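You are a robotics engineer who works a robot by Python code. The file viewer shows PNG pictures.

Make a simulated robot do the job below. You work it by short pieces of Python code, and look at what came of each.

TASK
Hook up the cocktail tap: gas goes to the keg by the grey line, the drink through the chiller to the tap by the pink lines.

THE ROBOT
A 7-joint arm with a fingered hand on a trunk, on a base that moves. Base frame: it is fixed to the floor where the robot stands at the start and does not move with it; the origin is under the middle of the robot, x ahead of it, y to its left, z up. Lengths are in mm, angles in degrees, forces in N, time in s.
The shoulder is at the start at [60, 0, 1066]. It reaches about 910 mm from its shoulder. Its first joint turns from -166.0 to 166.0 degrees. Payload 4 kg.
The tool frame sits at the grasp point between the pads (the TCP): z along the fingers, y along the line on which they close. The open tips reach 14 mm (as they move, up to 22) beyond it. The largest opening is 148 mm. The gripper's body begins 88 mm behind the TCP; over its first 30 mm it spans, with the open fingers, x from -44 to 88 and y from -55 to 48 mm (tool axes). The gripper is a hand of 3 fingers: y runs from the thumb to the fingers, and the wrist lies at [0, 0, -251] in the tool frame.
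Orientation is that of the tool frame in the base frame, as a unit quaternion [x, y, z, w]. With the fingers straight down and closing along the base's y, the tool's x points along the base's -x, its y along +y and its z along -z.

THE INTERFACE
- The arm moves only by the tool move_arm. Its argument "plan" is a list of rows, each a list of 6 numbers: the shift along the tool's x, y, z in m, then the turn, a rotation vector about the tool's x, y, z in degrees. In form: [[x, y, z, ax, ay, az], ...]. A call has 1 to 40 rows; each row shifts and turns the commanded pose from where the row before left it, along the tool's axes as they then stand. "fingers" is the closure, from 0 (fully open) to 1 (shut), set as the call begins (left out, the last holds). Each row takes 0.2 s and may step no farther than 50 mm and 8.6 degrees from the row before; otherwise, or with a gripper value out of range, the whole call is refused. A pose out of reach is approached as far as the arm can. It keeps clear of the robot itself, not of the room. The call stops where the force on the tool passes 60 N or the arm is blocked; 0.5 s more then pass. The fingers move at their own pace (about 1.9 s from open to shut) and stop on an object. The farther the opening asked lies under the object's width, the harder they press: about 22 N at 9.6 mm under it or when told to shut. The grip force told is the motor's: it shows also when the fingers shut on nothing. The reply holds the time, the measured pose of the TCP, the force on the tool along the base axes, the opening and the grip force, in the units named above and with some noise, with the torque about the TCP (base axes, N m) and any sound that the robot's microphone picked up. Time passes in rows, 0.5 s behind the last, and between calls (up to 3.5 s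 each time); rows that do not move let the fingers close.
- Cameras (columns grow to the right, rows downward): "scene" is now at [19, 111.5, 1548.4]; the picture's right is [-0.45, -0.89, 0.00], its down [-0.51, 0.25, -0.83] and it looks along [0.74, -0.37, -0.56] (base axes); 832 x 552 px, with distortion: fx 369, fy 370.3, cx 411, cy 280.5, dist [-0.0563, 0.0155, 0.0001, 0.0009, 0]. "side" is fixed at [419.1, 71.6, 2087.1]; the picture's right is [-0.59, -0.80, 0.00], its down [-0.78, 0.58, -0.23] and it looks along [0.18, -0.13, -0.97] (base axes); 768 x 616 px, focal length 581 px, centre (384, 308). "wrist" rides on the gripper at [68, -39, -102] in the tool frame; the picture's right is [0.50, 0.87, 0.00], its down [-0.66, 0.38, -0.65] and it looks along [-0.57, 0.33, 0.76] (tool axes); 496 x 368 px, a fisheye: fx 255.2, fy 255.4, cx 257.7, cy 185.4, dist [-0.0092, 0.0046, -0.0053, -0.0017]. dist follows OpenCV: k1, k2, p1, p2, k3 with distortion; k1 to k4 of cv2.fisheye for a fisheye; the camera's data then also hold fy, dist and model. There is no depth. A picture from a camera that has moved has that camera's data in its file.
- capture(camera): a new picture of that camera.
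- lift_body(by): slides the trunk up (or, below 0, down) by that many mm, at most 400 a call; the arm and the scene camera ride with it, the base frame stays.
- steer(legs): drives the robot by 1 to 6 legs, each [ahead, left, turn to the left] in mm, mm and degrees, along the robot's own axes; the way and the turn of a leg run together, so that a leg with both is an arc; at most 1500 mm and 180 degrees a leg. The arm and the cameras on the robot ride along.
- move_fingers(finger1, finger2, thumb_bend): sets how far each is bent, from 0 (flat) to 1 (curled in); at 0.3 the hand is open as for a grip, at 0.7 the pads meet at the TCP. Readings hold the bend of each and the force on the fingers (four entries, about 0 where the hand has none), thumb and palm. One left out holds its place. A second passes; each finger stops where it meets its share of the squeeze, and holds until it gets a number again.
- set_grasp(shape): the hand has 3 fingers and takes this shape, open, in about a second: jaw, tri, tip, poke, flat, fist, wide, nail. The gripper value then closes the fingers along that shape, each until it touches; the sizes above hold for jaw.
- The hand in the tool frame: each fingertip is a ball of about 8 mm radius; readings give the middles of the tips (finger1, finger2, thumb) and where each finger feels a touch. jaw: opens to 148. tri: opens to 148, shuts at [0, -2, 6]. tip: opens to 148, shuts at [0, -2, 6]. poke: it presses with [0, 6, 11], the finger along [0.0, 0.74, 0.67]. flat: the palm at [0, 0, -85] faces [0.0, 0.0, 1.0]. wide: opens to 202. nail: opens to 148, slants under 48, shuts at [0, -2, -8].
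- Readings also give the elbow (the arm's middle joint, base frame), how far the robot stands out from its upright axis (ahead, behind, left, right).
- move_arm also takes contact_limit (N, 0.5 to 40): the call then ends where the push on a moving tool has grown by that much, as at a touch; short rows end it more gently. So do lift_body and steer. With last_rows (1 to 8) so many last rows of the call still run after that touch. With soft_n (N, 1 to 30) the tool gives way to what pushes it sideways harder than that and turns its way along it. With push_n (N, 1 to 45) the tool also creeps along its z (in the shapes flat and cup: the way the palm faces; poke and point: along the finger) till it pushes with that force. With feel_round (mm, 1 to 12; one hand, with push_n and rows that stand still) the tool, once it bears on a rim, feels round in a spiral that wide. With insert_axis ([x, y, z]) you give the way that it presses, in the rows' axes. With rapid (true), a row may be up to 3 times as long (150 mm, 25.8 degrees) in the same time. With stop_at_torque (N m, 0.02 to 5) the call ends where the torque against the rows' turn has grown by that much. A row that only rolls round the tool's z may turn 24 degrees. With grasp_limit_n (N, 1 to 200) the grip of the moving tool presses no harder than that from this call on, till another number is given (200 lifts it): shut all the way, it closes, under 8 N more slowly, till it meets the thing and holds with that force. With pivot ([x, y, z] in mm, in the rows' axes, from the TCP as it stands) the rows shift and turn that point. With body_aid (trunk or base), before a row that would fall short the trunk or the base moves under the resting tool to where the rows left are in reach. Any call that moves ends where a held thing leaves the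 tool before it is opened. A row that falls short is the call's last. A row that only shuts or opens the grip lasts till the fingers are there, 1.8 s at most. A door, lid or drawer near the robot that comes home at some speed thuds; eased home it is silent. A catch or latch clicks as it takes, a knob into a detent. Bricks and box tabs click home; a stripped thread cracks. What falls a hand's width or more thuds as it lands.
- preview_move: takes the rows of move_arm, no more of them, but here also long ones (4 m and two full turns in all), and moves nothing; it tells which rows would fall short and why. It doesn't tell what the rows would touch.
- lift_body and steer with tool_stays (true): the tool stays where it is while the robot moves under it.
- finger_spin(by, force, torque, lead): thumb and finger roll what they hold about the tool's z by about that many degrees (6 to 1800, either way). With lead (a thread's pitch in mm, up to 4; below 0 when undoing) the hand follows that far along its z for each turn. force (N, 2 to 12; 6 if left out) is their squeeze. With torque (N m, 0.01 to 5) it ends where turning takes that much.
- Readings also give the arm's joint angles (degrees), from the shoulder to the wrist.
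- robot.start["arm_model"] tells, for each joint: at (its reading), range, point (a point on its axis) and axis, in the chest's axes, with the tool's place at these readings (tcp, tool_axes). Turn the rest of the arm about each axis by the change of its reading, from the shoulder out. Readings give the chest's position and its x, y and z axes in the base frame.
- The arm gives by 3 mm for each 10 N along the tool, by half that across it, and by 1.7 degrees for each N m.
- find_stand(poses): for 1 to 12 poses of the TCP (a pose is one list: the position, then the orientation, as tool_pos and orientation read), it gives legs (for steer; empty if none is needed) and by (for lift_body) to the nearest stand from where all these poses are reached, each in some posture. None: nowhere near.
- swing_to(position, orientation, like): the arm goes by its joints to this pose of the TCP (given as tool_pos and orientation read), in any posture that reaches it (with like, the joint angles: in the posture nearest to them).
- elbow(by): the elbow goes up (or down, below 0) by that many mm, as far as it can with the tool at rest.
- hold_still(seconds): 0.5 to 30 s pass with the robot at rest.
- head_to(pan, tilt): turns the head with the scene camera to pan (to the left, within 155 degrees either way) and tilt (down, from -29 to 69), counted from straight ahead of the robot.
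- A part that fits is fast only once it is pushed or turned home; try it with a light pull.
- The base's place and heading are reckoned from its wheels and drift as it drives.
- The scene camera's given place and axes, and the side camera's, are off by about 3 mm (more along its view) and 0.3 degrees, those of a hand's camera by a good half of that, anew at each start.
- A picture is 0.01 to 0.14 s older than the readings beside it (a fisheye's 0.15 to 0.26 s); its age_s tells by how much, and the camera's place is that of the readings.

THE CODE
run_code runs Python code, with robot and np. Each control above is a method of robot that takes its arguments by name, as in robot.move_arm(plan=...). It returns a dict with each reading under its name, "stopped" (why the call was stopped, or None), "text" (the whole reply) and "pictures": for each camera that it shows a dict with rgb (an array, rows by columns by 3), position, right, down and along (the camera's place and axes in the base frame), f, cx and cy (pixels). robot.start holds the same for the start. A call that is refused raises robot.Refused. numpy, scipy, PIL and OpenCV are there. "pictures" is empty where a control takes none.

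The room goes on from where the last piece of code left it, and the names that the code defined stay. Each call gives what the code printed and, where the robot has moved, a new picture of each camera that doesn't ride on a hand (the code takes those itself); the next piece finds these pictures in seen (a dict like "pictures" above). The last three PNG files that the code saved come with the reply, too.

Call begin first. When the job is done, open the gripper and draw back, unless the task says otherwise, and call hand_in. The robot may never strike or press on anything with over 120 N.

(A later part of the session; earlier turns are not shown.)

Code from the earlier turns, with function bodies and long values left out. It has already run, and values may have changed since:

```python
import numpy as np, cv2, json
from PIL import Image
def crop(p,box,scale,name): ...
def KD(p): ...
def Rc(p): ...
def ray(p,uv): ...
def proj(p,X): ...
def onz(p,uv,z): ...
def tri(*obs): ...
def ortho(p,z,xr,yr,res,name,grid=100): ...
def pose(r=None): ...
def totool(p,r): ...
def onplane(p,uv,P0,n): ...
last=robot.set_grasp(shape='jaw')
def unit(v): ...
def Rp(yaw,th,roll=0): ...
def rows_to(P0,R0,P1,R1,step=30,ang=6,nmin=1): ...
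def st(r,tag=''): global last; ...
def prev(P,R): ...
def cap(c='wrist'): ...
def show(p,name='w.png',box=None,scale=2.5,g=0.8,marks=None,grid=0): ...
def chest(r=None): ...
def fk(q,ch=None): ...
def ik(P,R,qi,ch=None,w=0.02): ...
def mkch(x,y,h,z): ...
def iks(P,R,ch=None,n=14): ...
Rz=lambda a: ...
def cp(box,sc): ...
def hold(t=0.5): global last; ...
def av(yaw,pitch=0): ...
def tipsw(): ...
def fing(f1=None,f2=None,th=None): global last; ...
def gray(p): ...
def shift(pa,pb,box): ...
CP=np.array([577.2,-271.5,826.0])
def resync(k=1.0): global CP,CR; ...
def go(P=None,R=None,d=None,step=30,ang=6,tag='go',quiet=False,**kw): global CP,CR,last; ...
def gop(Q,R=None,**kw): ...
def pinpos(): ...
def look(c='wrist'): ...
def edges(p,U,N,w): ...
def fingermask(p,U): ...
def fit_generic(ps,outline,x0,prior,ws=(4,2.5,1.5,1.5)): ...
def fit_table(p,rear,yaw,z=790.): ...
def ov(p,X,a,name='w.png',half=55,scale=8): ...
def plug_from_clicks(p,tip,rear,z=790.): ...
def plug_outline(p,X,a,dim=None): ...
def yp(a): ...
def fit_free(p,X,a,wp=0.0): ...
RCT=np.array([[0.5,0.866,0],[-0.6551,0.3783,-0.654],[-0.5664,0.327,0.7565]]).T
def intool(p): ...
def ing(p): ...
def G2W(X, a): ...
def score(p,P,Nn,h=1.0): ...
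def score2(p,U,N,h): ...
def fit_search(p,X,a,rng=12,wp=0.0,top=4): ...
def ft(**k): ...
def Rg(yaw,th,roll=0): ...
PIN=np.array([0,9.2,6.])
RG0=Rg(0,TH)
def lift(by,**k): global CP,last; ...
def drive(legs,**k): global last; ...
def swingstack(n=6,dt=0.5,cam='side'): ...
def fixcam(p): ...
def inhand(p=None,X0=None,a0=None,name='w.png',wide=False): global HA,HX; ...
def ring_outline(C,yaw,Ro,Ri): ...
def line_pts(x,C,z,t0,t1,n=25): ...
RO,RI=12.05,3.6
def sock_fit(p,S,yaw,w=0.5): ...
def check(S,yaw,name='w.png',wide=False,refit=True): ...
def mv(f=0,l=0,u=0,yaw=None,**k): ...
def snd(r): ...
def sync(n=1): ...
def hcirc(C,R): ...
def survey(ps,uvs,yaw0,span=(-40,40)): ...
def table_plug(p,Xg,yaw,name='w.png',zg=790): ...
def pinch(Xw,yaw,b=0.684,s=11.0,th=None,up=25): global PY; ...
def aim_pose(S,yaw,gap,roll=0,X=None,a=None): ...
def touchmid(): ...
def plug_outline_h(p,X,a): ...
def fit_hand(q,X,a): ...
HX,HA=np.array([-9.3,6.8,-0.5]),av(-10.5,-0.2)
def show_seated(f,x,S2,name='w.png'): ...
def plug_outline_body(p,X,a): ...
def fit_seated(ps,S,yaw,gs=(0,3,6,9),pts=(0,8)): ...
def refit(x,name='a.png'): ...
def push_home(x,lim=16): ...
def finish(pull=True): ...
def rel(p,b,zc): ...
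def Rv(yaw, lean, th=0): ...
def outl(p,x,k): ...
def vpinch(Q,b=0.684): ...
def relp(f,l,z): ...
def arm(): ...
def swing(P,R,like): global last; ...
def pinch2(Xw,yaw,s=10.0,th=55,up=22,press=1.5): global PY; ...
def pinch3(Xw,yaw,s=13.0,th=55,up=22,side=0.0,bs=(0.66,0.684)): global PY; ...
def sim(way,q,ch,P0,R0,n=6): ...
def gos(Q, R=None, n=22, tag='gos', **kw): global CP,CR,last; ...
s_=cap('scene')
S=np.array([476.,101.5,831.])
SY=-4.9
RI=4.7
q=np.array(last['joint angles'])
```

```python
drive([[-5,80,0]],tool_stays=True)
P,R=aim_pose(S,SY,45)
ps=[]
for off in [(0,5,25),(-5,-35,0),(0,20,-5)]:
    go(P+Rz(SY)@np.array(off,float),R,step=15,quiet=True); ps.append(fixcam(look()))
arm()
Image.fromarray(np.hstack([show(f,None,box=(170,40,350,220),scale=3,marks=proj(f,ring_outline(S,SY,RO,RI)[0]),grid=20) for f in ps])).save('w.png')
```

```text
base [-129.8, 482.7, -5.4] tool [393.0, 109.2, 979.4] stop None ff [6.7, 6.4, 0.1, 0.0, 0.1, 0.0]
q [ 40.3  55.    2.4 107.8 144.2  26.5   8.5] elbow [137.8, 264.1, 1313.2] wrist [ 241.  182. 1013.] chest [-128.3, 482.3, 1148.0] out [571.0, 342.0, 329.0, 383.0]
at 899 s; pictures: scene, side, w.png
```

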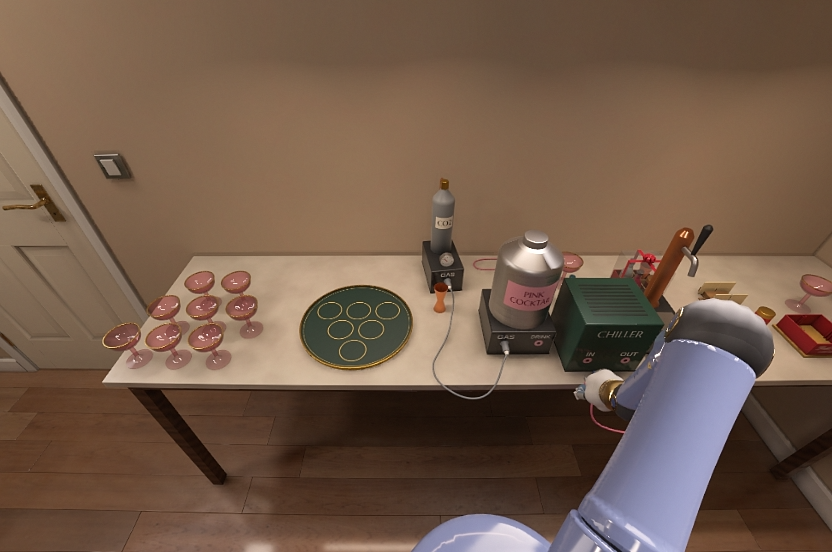

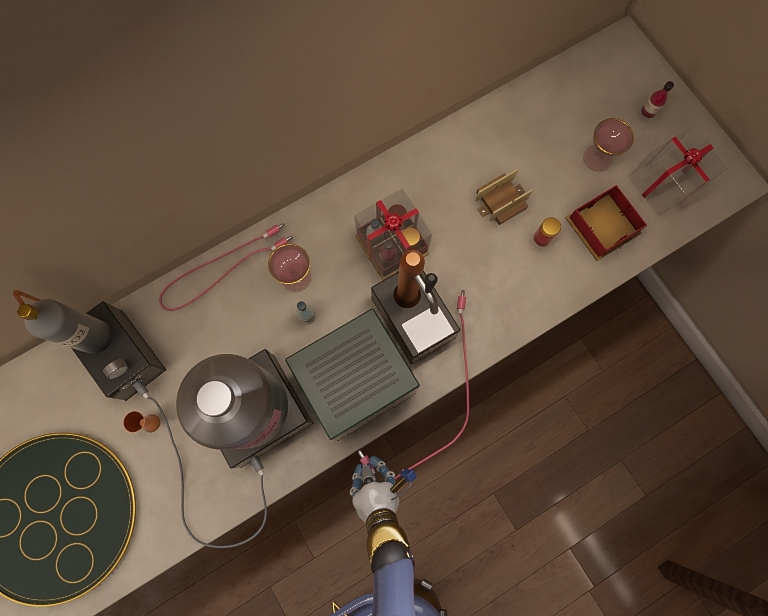

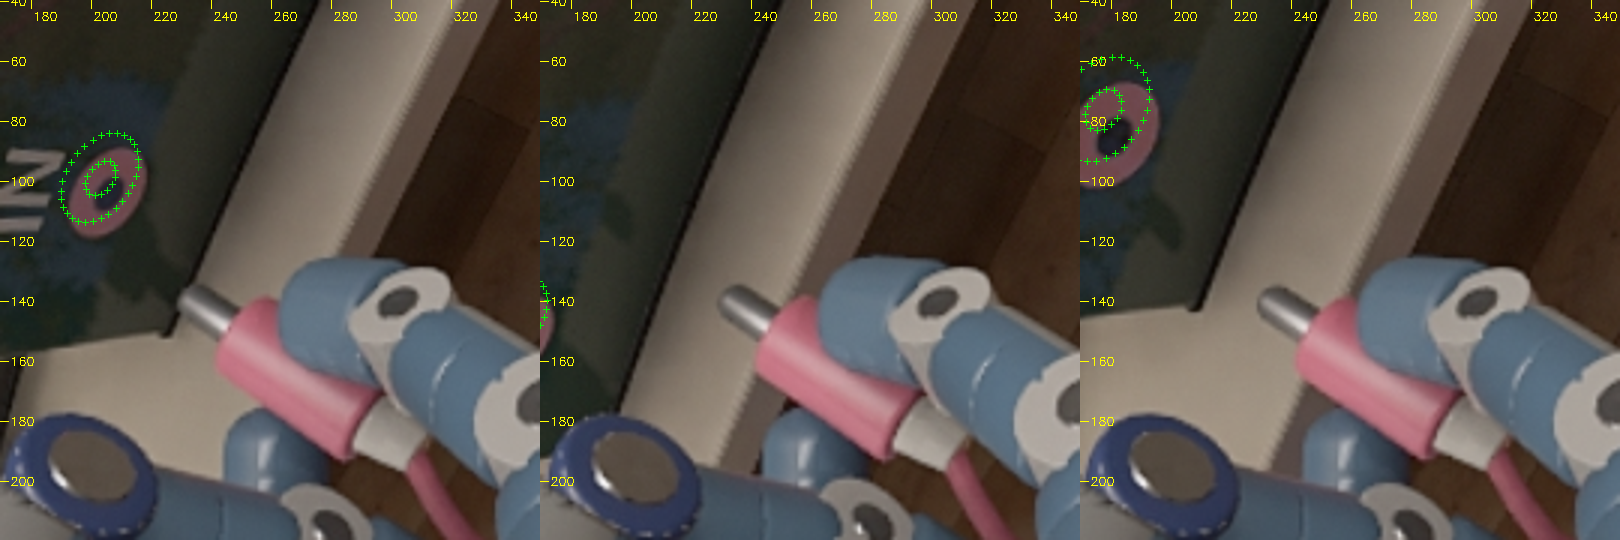

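```python
uv0=[(205,104),tuple(proj(ps[1],S)+[2,7]),(181,85)]
S1,y1=survey(ps,uv0,SY)
x,e=fit_generic(ps,lambda p,x:ring_outline(x[:3],y1,x[3],x[4]),np.r_[S1,RO,RI],lambda x:[],ws=(2,1.5,1.2)); print(x,e,y1)
Image.fromarray(np.hstack([show(f,None,box=(*(proj(f,S1)-35),*(proj(f,S1)+35)),scale=6,marks=proj(f,ring_outline(x[:3],y1,x[3],x[4])[0]))[:415,:415] for f in ps])).save('w.png')
```

```text
ring [473.2 105.7 829.6] [1.3 0.6 1.2] [472.9 105.7 829.8  -5.4] 0.44
 edge [ 0.2 -6.1] 0.02
 edge [-0.  -5.7] 0.02
 edge [-1.7 -5.7] 0.01
[471.6 104.9 831.2  12.    4.1] 0.14270831851509563 -5.690630809218219
at 899 s; pictures: w.png
```

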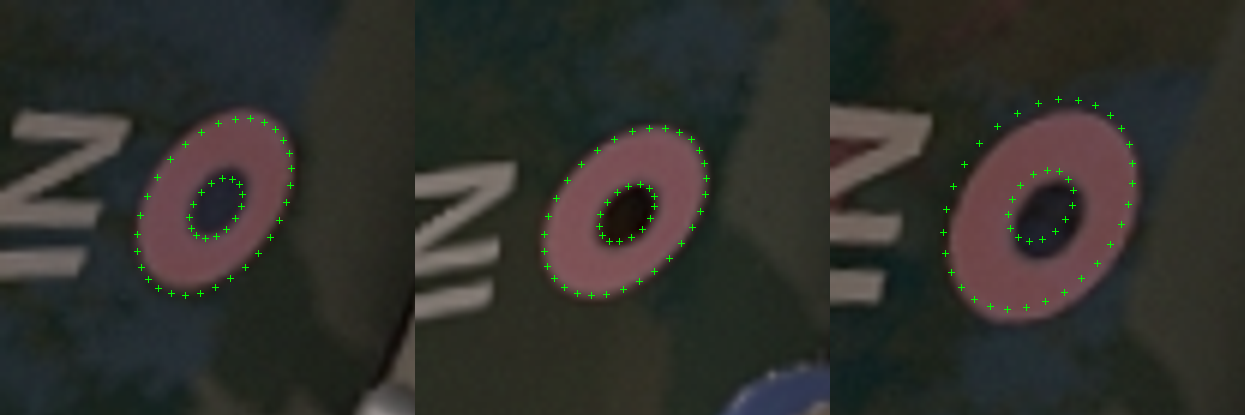

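```python
SY=-5.7; Ss=[]
for f in ps:
    x,e=fit_generic([f],lambda p,x:ring_outline(x[:3],SY,RO,x[3]),np.r_[S1,4.2],lambda x:[],ws=(4,3,2,1.5,1.2)); print(x,round(e,3)); Ss.append(x)
Ss=np.array(Ss); RI=float(Ss[:,3].mean()); S=0.5*Ss[:,:3].mean(0)+0.5*S1; print(S,RI)
inhand(X0=HX,a0=HA,name=None)
P,R=aim_pose(S,SY,10); go(P,R,step=8,contact_limit=3)
S2,d=check(S,SY)
```

```text
[471.9 104.  831.    4.5] 0.05
[470.5 104.4 832.1   4.3] 0.034
[470.7 106.1 830.6   4.4] 0.181
[472.  105.3 830.5] 4.369381125212128
t 899.9 in hand: rear [-10.3  -3.6  -6.8] yaw,pitch [13.4 15.3] tip [30.   6.   4.6] res 0.06 score 1.31 ff [6.7, 6.4]
go P [428.7, 108.8, 833.7] err [-0.1 -1.9 -0.5] [-0.2  0.2  0. ] F [0.7, -0.2, 0.4] ff [6.8, 6.4, 0.0, 0.0, 0.1, 0.0] stop None
t 902.3 in hand: rear [-9.9 -3.2 -7.5] yaw,pitch [12.8 16.8] tip [30.3  5.9  5. ] res 0.103 score 1.34 ff [6.8, 6.2]
  socket [471.6 105.  830.4] 1.62 0.19 tip-socket (fwd,left,up) [-12.6   0.2 -10. ] axis [-0.6  1.4] F [0.4, 0.5, 0.2]
at 902 s; pictures: scene, side, w.png
```

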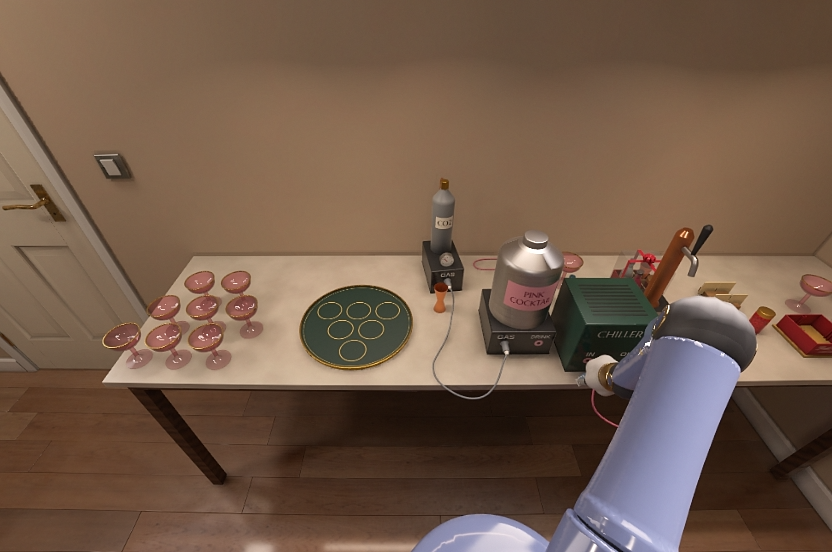

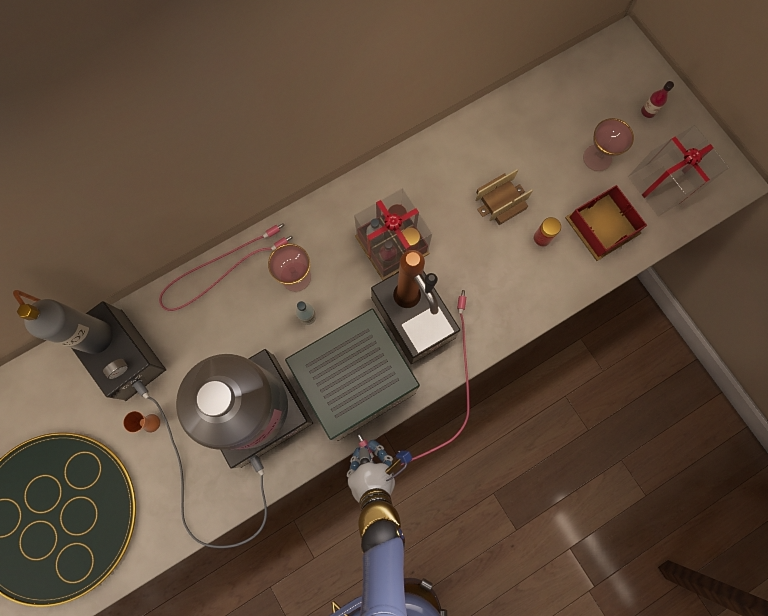

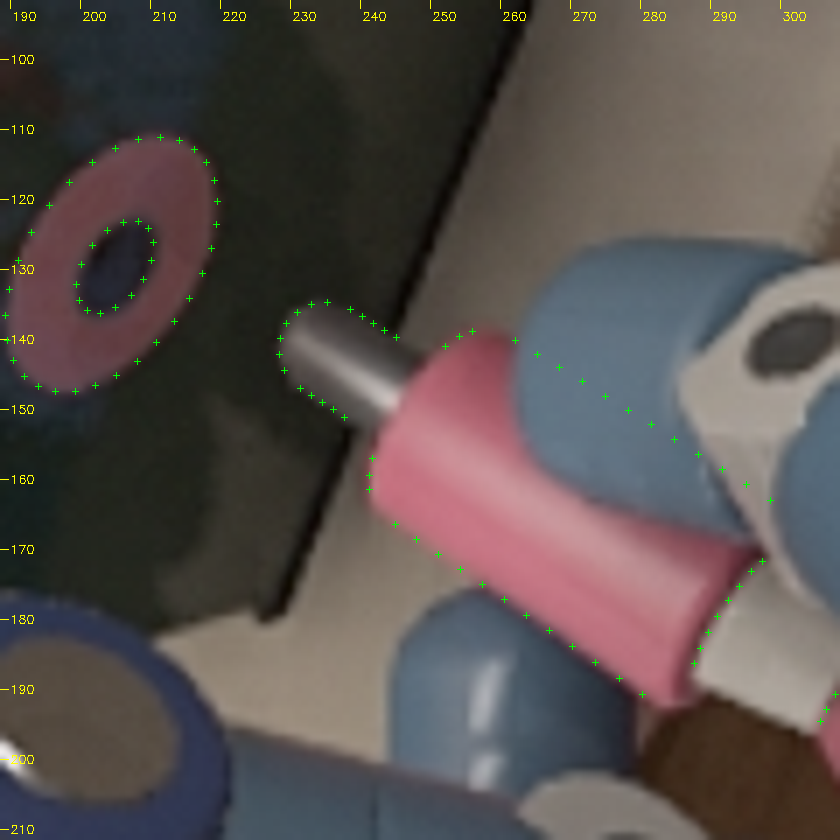

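```python
S=S2.copy()
Q,R=aim_pose(S,SY,4); gop(Q,R,step=5,contact_limit=3)
S2,d=check(S,SY)
```

```text
go P [437.0, 107.9, 847.0] err [-0.6 -1.3  2. ] [-0.3  0.1  0. ] F [0.3, -0.3, -0.4] ff [6.7, 6.3, 0.0, 0.1, 0.0, 0.1] stop None
t 904.0 in hand: rear [-10.1  -3.5  -7. ] yaw,pitch [13.1 16.5] tip [30.   5.8  5.2] res 0.092 score 1.34 ff [6.7, 6.3]
  socket [471.  105.1 830. ] 1.48 0.21 tip-socket (fwd,left,up) [-3.6 -0.1  0.8] axis [ 0.2 -0.3] F [0.1, 0.0, 0.3]
at 904 s; pictures: scene, side, w.png
```

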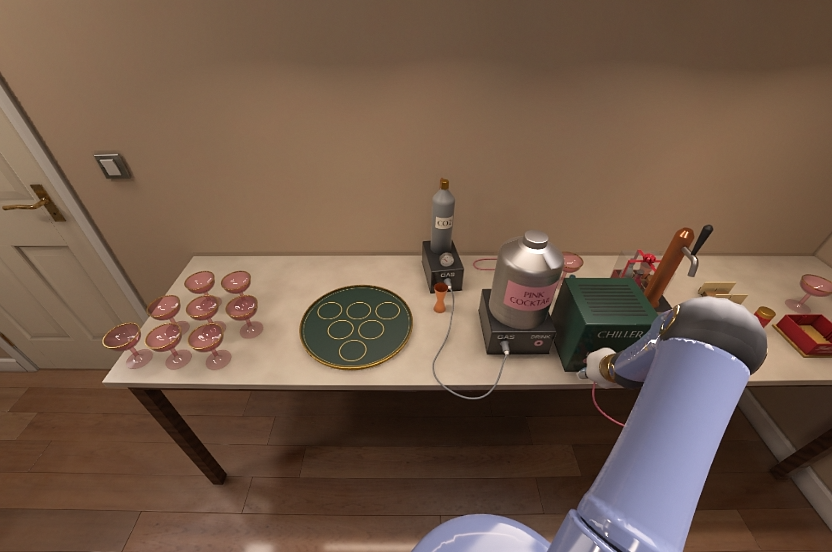

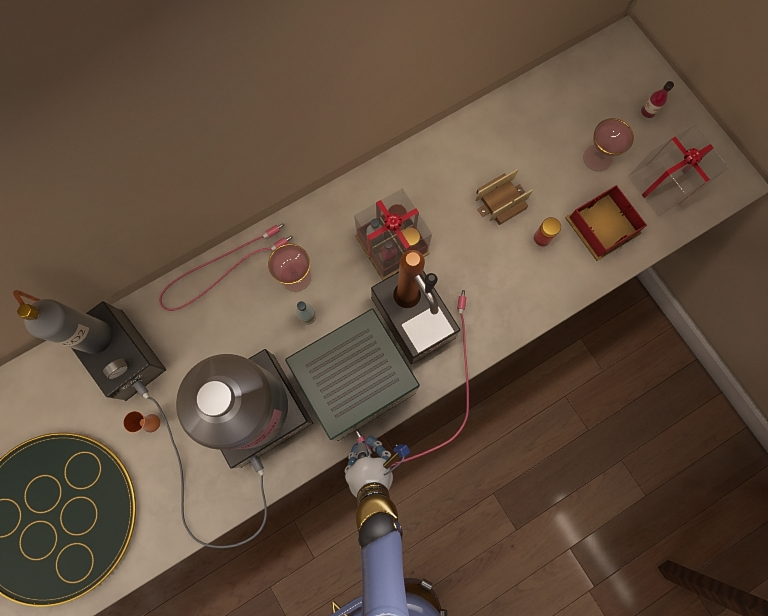

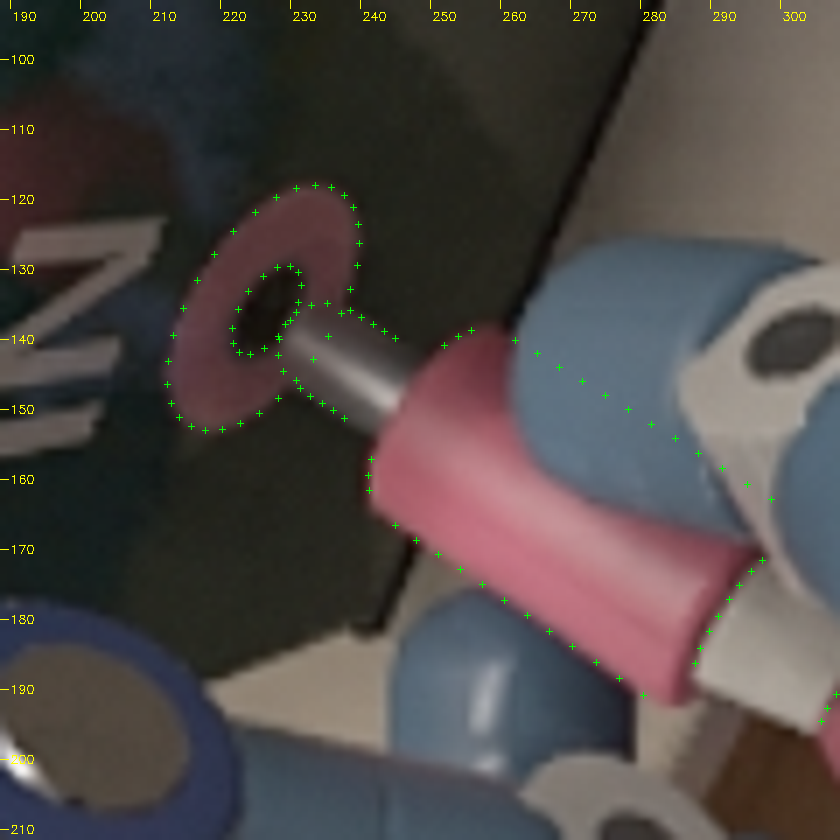

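```python
S=S2.copy()
mv(0,0,-0.6,quiet=True); P0=CP.copy()
r=mv(17,0,0,step=0.7,contact_limit=3); print((CP-P0)@Rz(SY), np.array(last['force'])@Rz(SY), last.get('touch')); snd(r)
S3,d=check(S,SY,refit=False)
```

```text
go P [441.7, 106.3, 844.6] err [-12.8  -1.3   0.2] [-0.1  0.1 -0. ] F [-1.9, 0.7, 0.6] ff [7.2, 6.8, 0.1, 0.0, 0.1, 0.0] stop stopped in row 12: the force on the tool changed by as much as was asked; the commanded pose now lies on the row's line, as far along as the tool got
[ 4.4 -2.5  0.2] [-2.   0.5  0.6] [[8.2, 6.9, 8.7], [-8.3, 12.1, 9.0], None]
t 907.9 in hand: rear [-10.3  -3.8  -7.6] yaw,pitch [14.1 16. ] tip [29.8  6.2  4.2] res 0.067 score 1.31 ff [7.2, 6.6]
  socket [471.  105.1 830. ] 0 0 tip-socket (fwd,left,up) [ 0.3 -2.1 -0.6] axis [ 1.3 -0.8] F [-1.1, -0.2, 0.2]
at 908 s; pictures: scene, side, w.png
```

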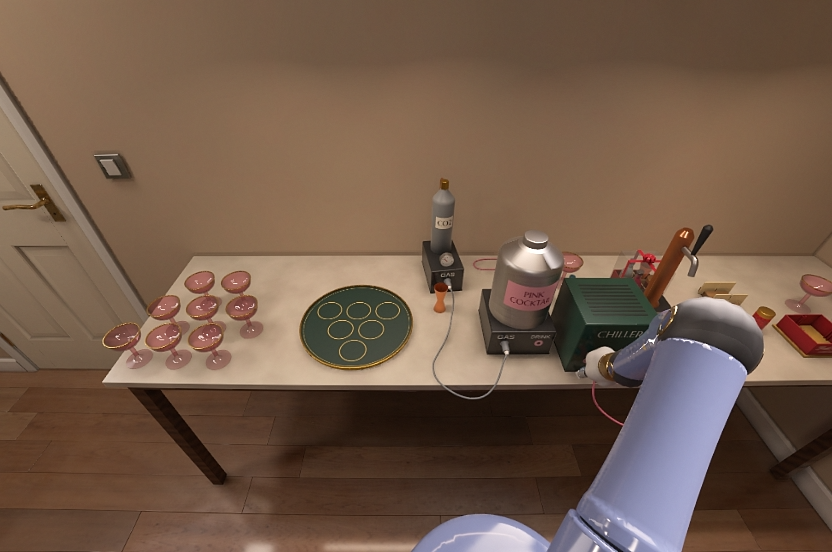

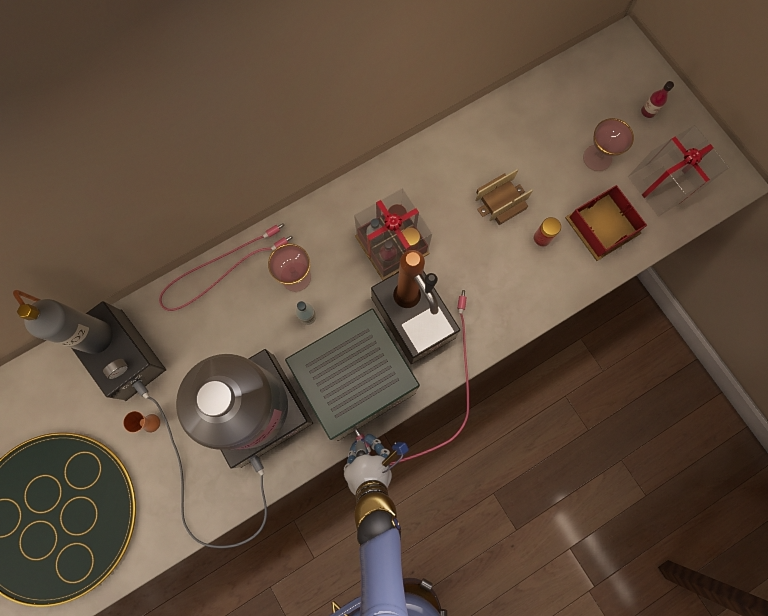

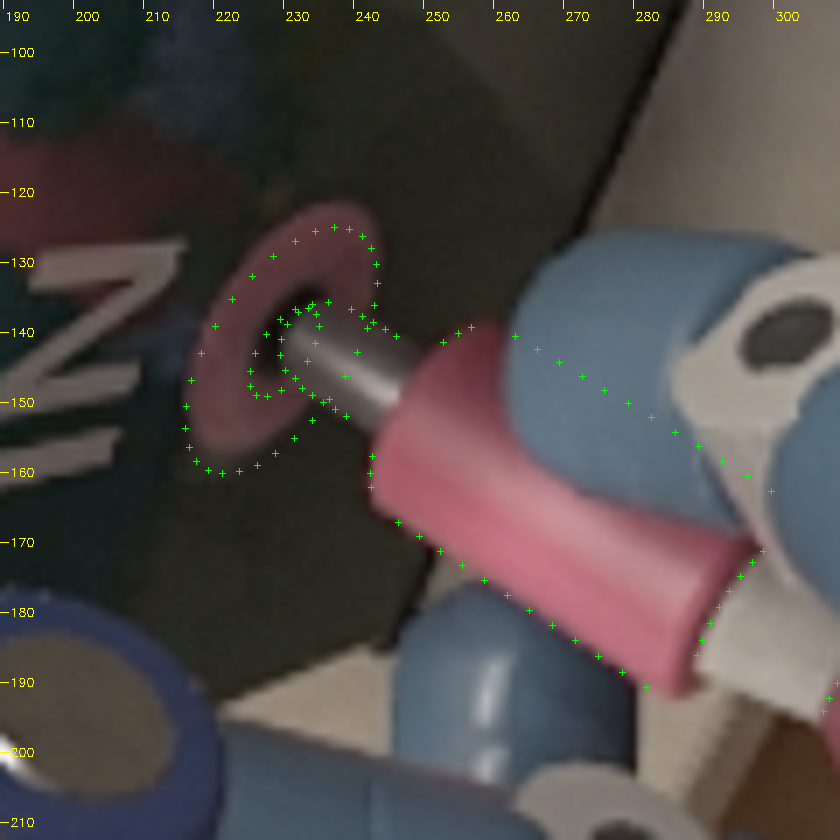

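```python
def rimoff(S,yaw,name='w.png',depth=0.3):
    p=look(); X,a=inhand(p,X0=HX,a0=HA,name=None); f=fixcam(p)
    Rt=Rc(p)@RCT.T; M=Rt@RG0.T; Q=CP+Rt@PIN; Xw=Q+M@X; aw=M@a; T=Xw+45.8*aw
    out=[]
    for w in (3.0,0.05):
        S2,sc,e=sock_fit(p,T-depth*av(yaw),yaw,w=w); d=(T-S2)@Rz(yaw); print('w',w,'socket',S2,round(sc,2),round(e,2),'tip-socket',d,'axis',yp(aw)-[yaw,0]); out.append((S2,d))
    S2,d=out[0]
    c=proj(f,T); show(f,name,box=(c[0]-35,c[1]-35,c[0]+45,c[1]+45),scale=10,marks=proj(f,np.vstack([plug_outline(f,Xw,aw)[0],ring_outline(S2,yaw,RO,RI)[0]])),grid=10)
    return S2,d
S2,d=rimoff(S,SY)
```

```text
t 908.4 in hand: rear [-10.2  -3.8  -7.8] yaw,pitch [14.2 16.1] tip [29.8  6.3  4.1] res 0.063 score 1.31 ff [7.1, 6.6]
w 3.0 socket [470.8 102.7 831. ] 1.34 0.22 tip-socket [ 0.3  0.3 -1.7] axis [ 1.4 -0.7]
w 0.05 socket [470.4 102.5 831.7] 1.35 0.15 tip-socket [ 0.7  0.6 -2.4] axis [ 1.4 -0.7]
at 908 s; pictures: scene, side, w.png
```

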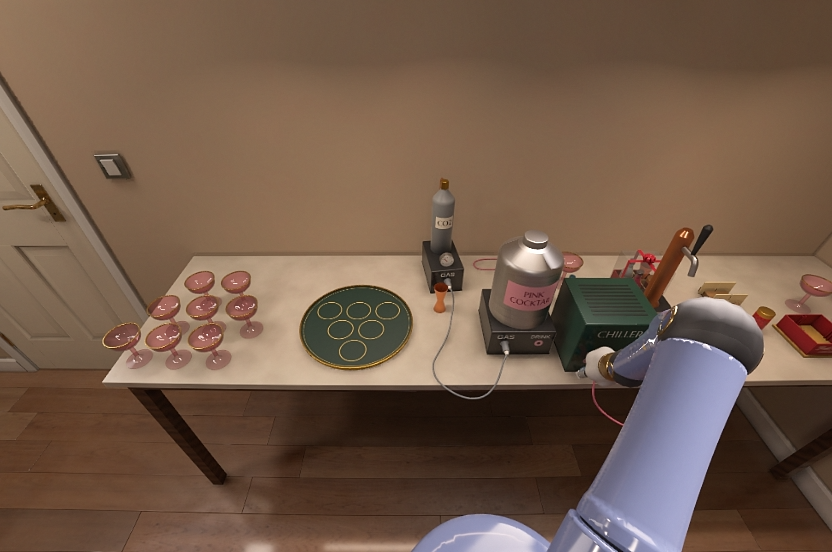

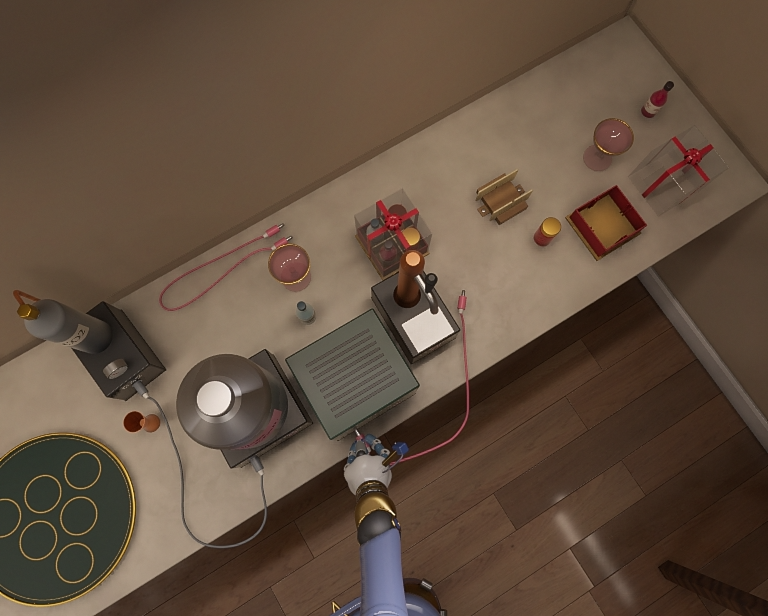

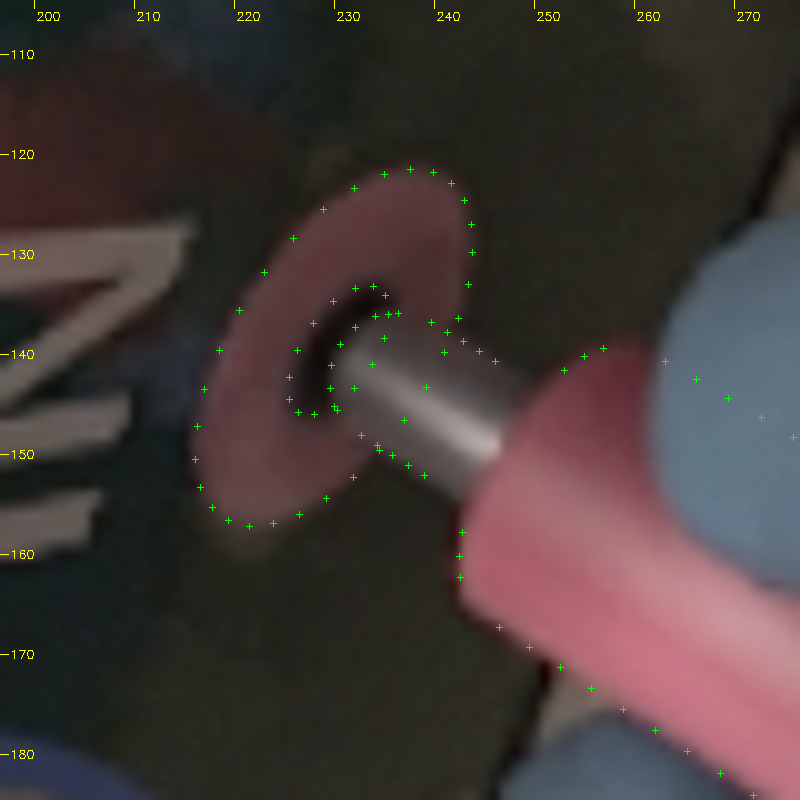

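```python
S=S2.copy(); P0=CP.copy()
mv(-1.5,0,0,step=1,quiet=True); mv(0,-0.3,1.9,step=1,quiet=True)
r=mv(15,0,0,step=0.7,contact_limit=3); print((CP-P0)@Rz(SY), np.array(last['force'])@Rz(SY), last.get('touch')); snd(r)
S3,d=check(S,SY)
```

```text
go P [445.8, 105.3, 845.9] err [-9.3  0.6 -0.6] [-0.3 -0.2  0. ] F [-1.3, -1.5, 0.6] ff [7.2, 6.5, 0.0, 0.1, 0.1, 0.0] stop stopped in row 11: the force on the tool changed by as much as was asked; the commanded pose now lies on the row's line, as far along as the tool got
[ 4.2 -0.6  1.3] [-1.1 -1.6  0.6] [[7.8, 7.1, 9.3], [-7.2, 12.0, 8.6], None]
t 913.1 in hand: rear [-9.2 -3.3 -9.6] yaw,pitch [14.2 21.2] tip [29.7  6.5  6. ] res 0.108 score 1.16 ff [7.1, 6.4]
  socket [470.4 103.3 830.9] 1.16 0.22 tip-socket (fwd,left,up) [ 5.4 -0.7  1.7] axis [1.1 4.3] F [-1.2, 0.4, 0.3]
at 913 s; pictures: scene, side, w.png
```

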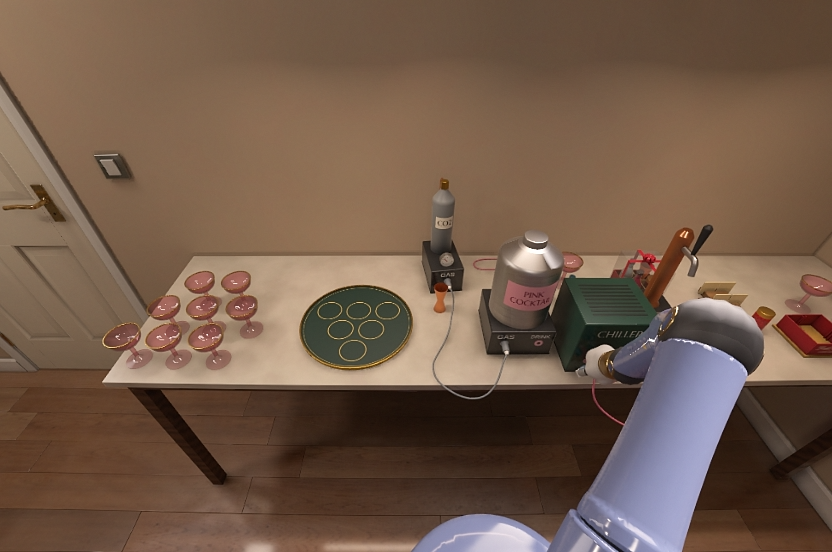

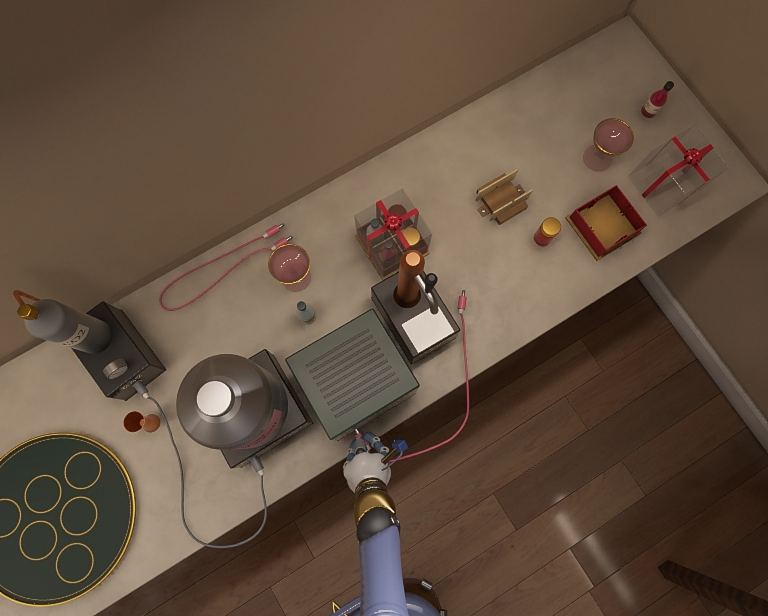

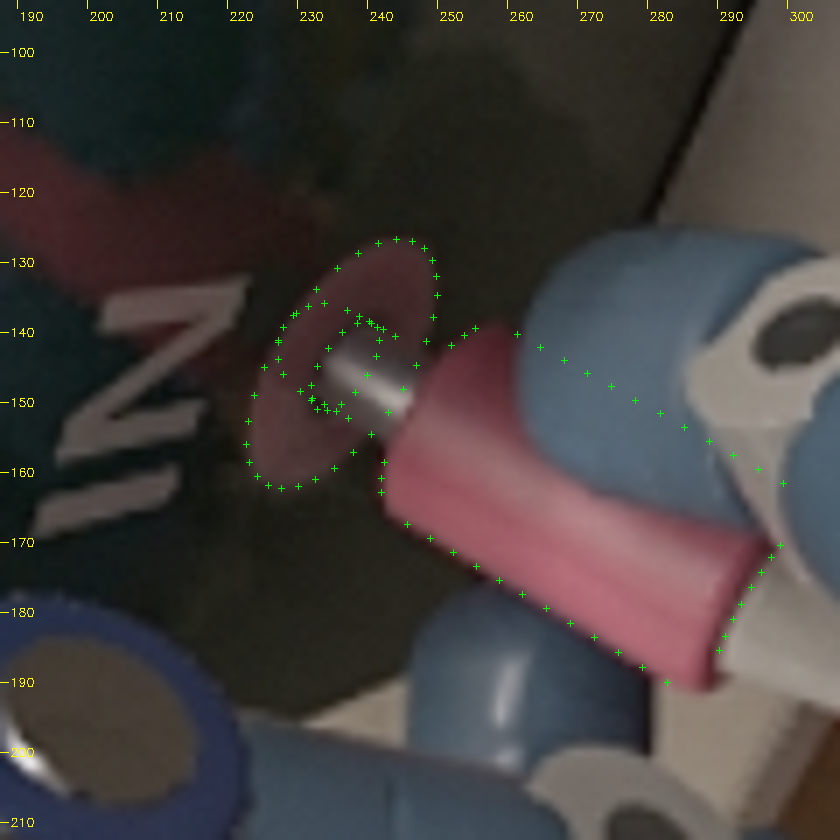

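```python
S=S3.copy(); P0=CP.copy()
r=mv(10,0,1.0,step=0.6,contact_limit=6); print((CP-P0)@Rz(SY), np.array(last['force'])@Rz(SY), last.get('touch'),last['finger forces']); snd(r)
xx,S2=refit(None,'w.png')
```

```text
go P [450.8, 105.7, 846.9] err [-5.   1.4  0. ] [ 0.4  0.5 -0.2] F [-2.7, 0.3, 0.8] ff [6.9, 6.9, 0.0, 0.0, 0.1, 0.0] stop stopped in row 14: the force on the tool changed by as much as was asked; the commanded pose now lies on the row's line, as far along as the tool got
[4.9 0.9 1. ] [-2.7  0.   0.8] [[7.9, 7.9, 10.3], [-6.3, 13.8, 8.9], None] [6.9, 6.9, 0.0, 0.0, 0.1, 0.0]
front-socket [-8.5 -1.  -0.9] axis [-2.4  4. ] 1.11 0.13
at 917 s; pictures: scene, side, w.png
```

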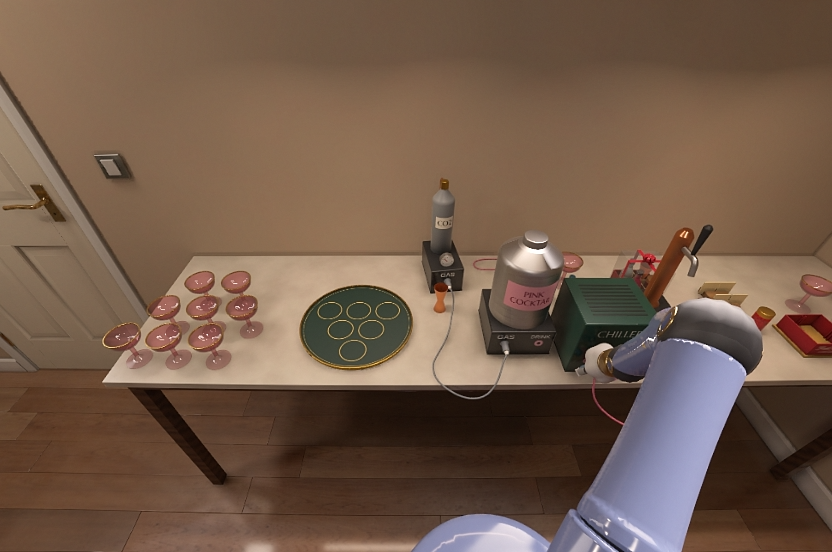

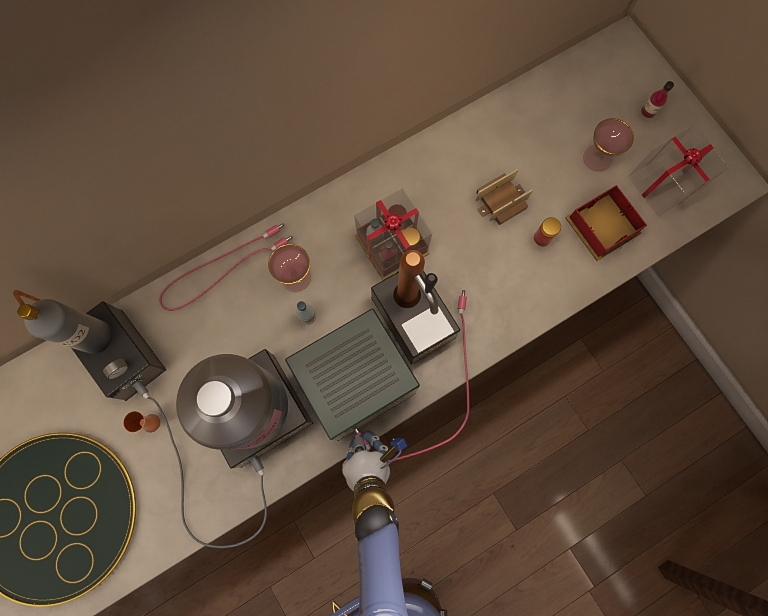

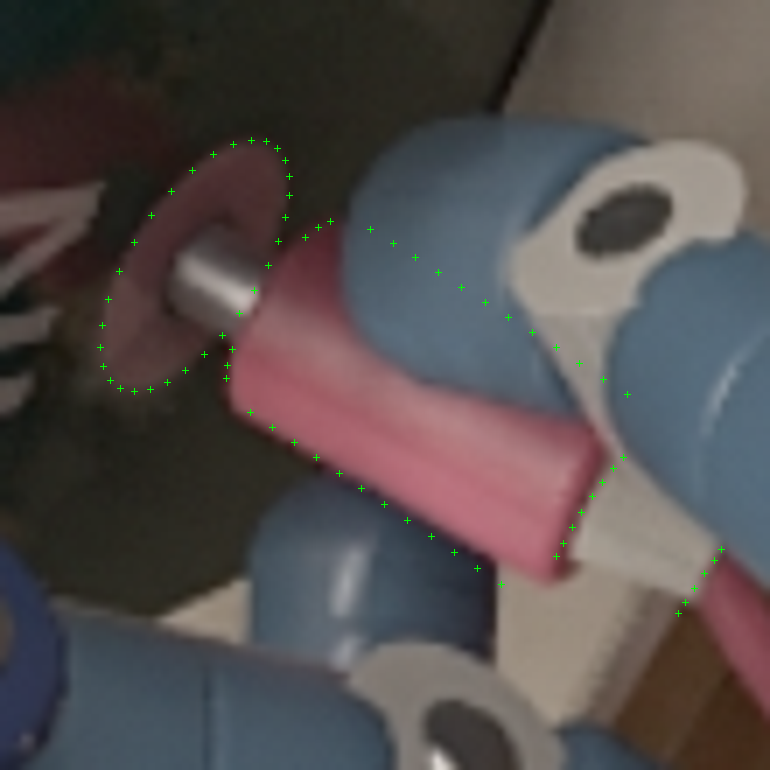

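```python
S=S2.copy(); P0=CP.copy()
mv(0,-0.6,1.8,step=0.6); print(np.array(last['force'])@Rz(SY))
r=mv(5,0,0.3,step=0.5,contact_limit=5); print((CP-P0)@Rz(SY), np.array(last['force'])@Rz(SY), last.get('touch'),last['finger forces']); snd(r)
xx,S2=refit(None,'w.png')
```

```text
go P [449.3, 103.9, 848.4] err [-1.4 -1.2 -0.3] [ 0.1 -0.1  0. ] F [-3.2, 1.9, -0.4] ff [6.0, 8.0, 0.0, 0.0, 0.0, 0.0] stop None
[-3.4  1.6 -0.4]
go P [452.9, 104.6, 850.0] err [-2.8 -0.   1. ] [0.  0.2 0. ] F [-6.1, 1.8, 0.7] ff [5.8, 7.8, 0.0, 0.0, 0.0, 0.0] stop None
[ 5.  -0.6  2.1] [-6.2  1.2  0.7] [[7.8, 9.3, 12.6], [-6.3, 15.2, 9.1], None] [5.8, 7.8, 0.0, 0.0, 0.0, 0.0]
front-socket [-7.3 -0.3 -1.6] axis [-12.7  31.5] 0.91 0.21
at 921 s; pictures: scene, side, w.png
```

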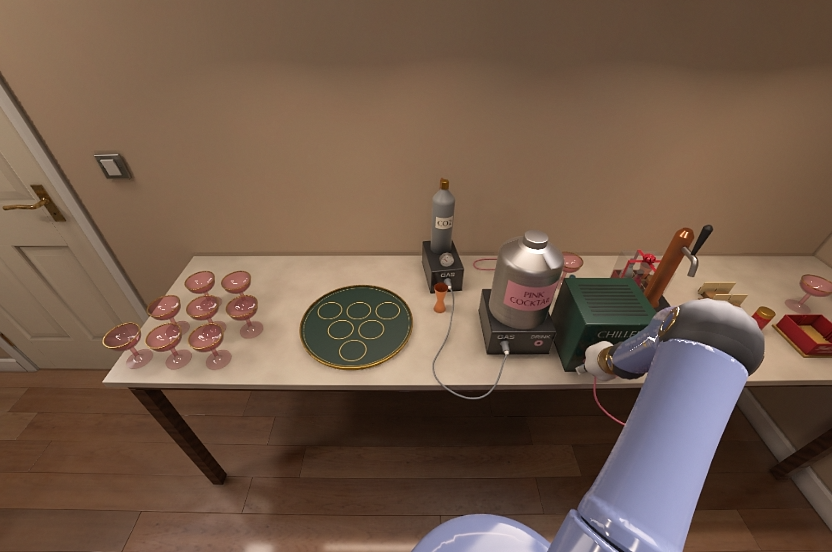

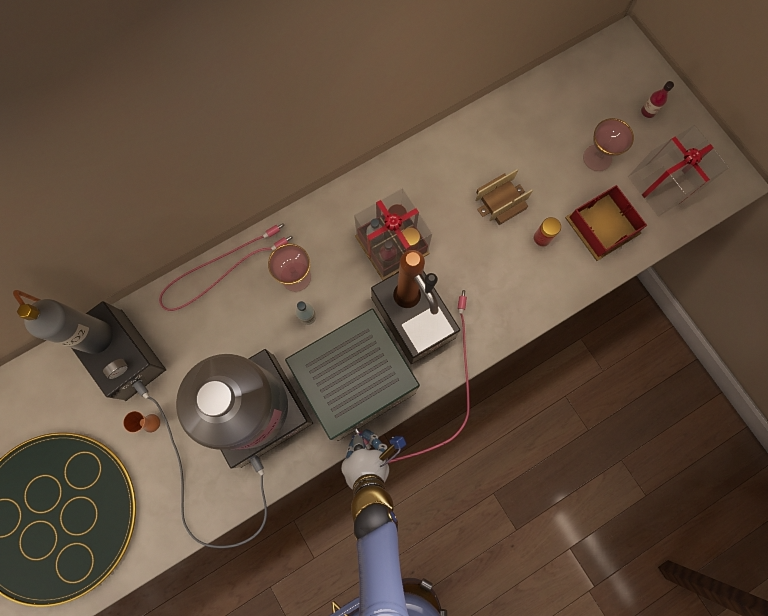

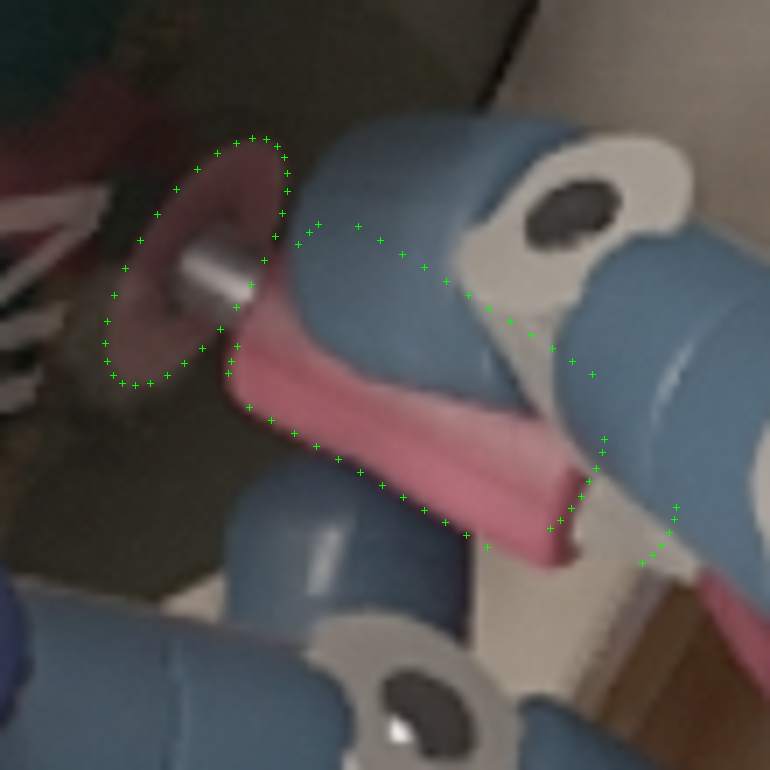

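```python
mv(-2.5,0.5,-1,step=0.6); print(np.array(last['force'])@Rz(SY))
fing(0.645,0.645,None)
pA=look()
fing(0.61,0.61,None); hold(); resync()
mv(-14,0,3,step=3,quiet=True)
xx,S2=refit(None,'w.png')
```

```text
go P [452.7, 104.7, 848.5] err [-0.6 -0.7  0.5] [-0.   0.   0.1] F [-2.4, 1.8, 0.0] ff [6.0, 6.8, 0.0, 0.1, 0.0, 0.0] stop None
[-2.6  1.6  0. ]
fing [0.64, 0.64, 1.0] [[15.8, 8.9, 5.7], [-18.2, 8.4, 5.6], [-0.2, 28.5, -37.4]] ff [0.1, 0.0, 0.0, 0.0, 0.0, 0.0] grip 0.1 F [0.1, -0.4, 1.0]
fing [0.61, 0.61, 0.99] [[20.6, 12.0, 5.9], [-21.6, 12.7, 6.0], [-0.2, 28.5, -37.4]] ff [0.0, 0.0, 0.1, 0.1, 0.0, 0.0] grip 0.0 F [-0.2, -0.2, 0.0]
front-socket [-9.7 -1.4  0.7] axis [1.6 5.1] 1.35 0.12
at 928 s; pictures: scene, side, w.png
```

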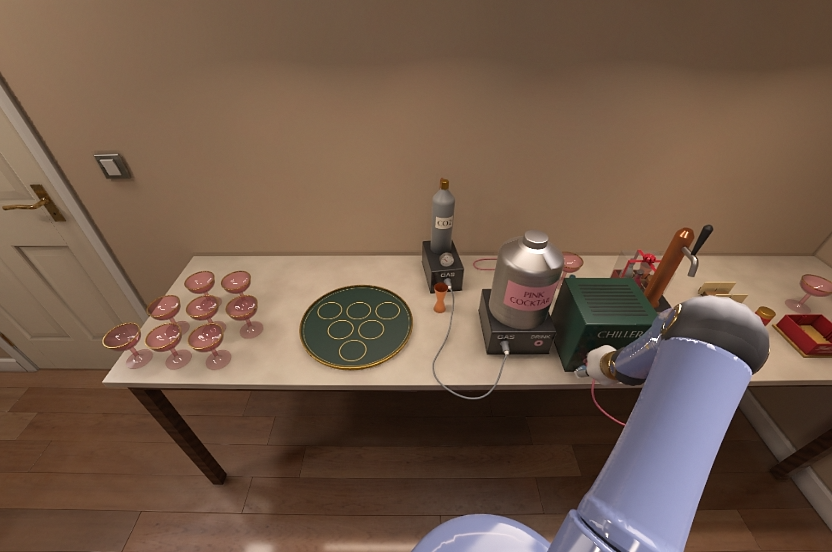

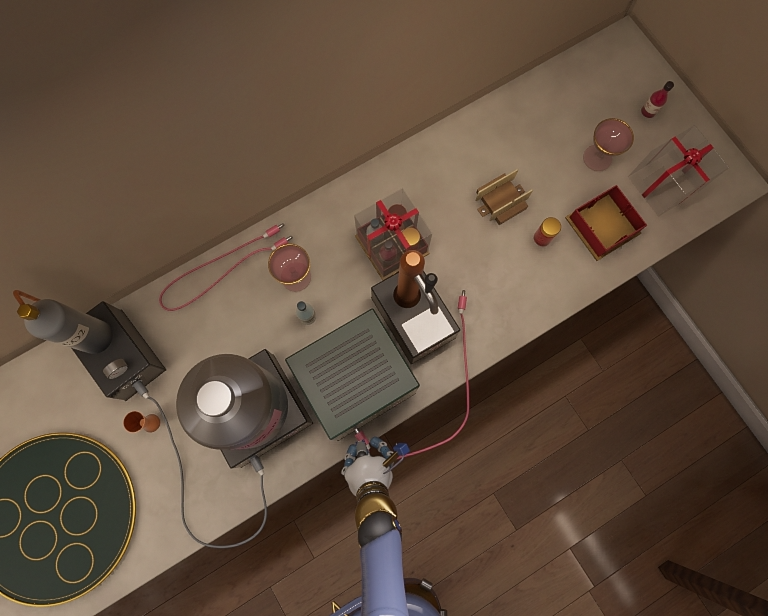

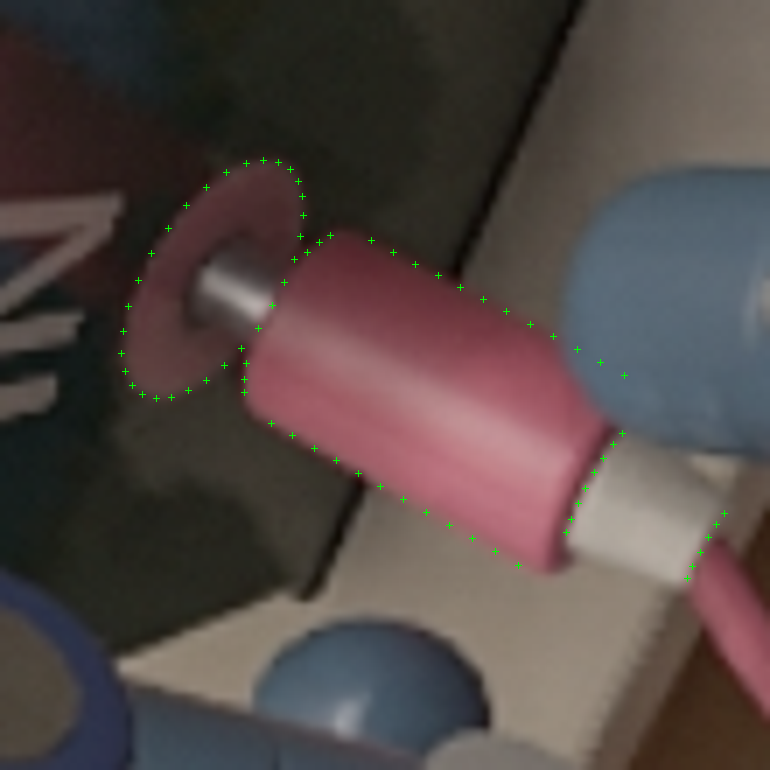

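```python
S=S2.copy()
gop(xx[:3]-11*av(SY)+[0,0,3],Rp(SY-1,56),step=4,ang=4); arm()
xx,S2=refit(None,'a.png'); S=S2.copy(); print(S,xx)
```

```text
go P [421.1, 106.5, 839.9] err [-0.2  0.3 -2.8] [ 0.2 -0.2  0.3] F [-0.4, -0.4, 0.3] ff [0.0, 0.0, 0.0, 0.1, 0.1, 0.0] stop None
q [ 55.1  62.6  12.3 100.3 122.6  36.8  10.6] elbow [89.1, 206.3, 1270.6] wrist [216. 129. 981.] chest [-128.7, 481.3, 1148.9] out [596.0, 342.0, 329.0, 416.0]
front-socket [-9.9 -1.1  0.4] axis [2.8 3.4] 1.58 0.06
[470.6 103.2 832.3] [430.7 104.6 830.9  -2.9   3.4]
at 930 s; pictures: scene, side, a.png
```

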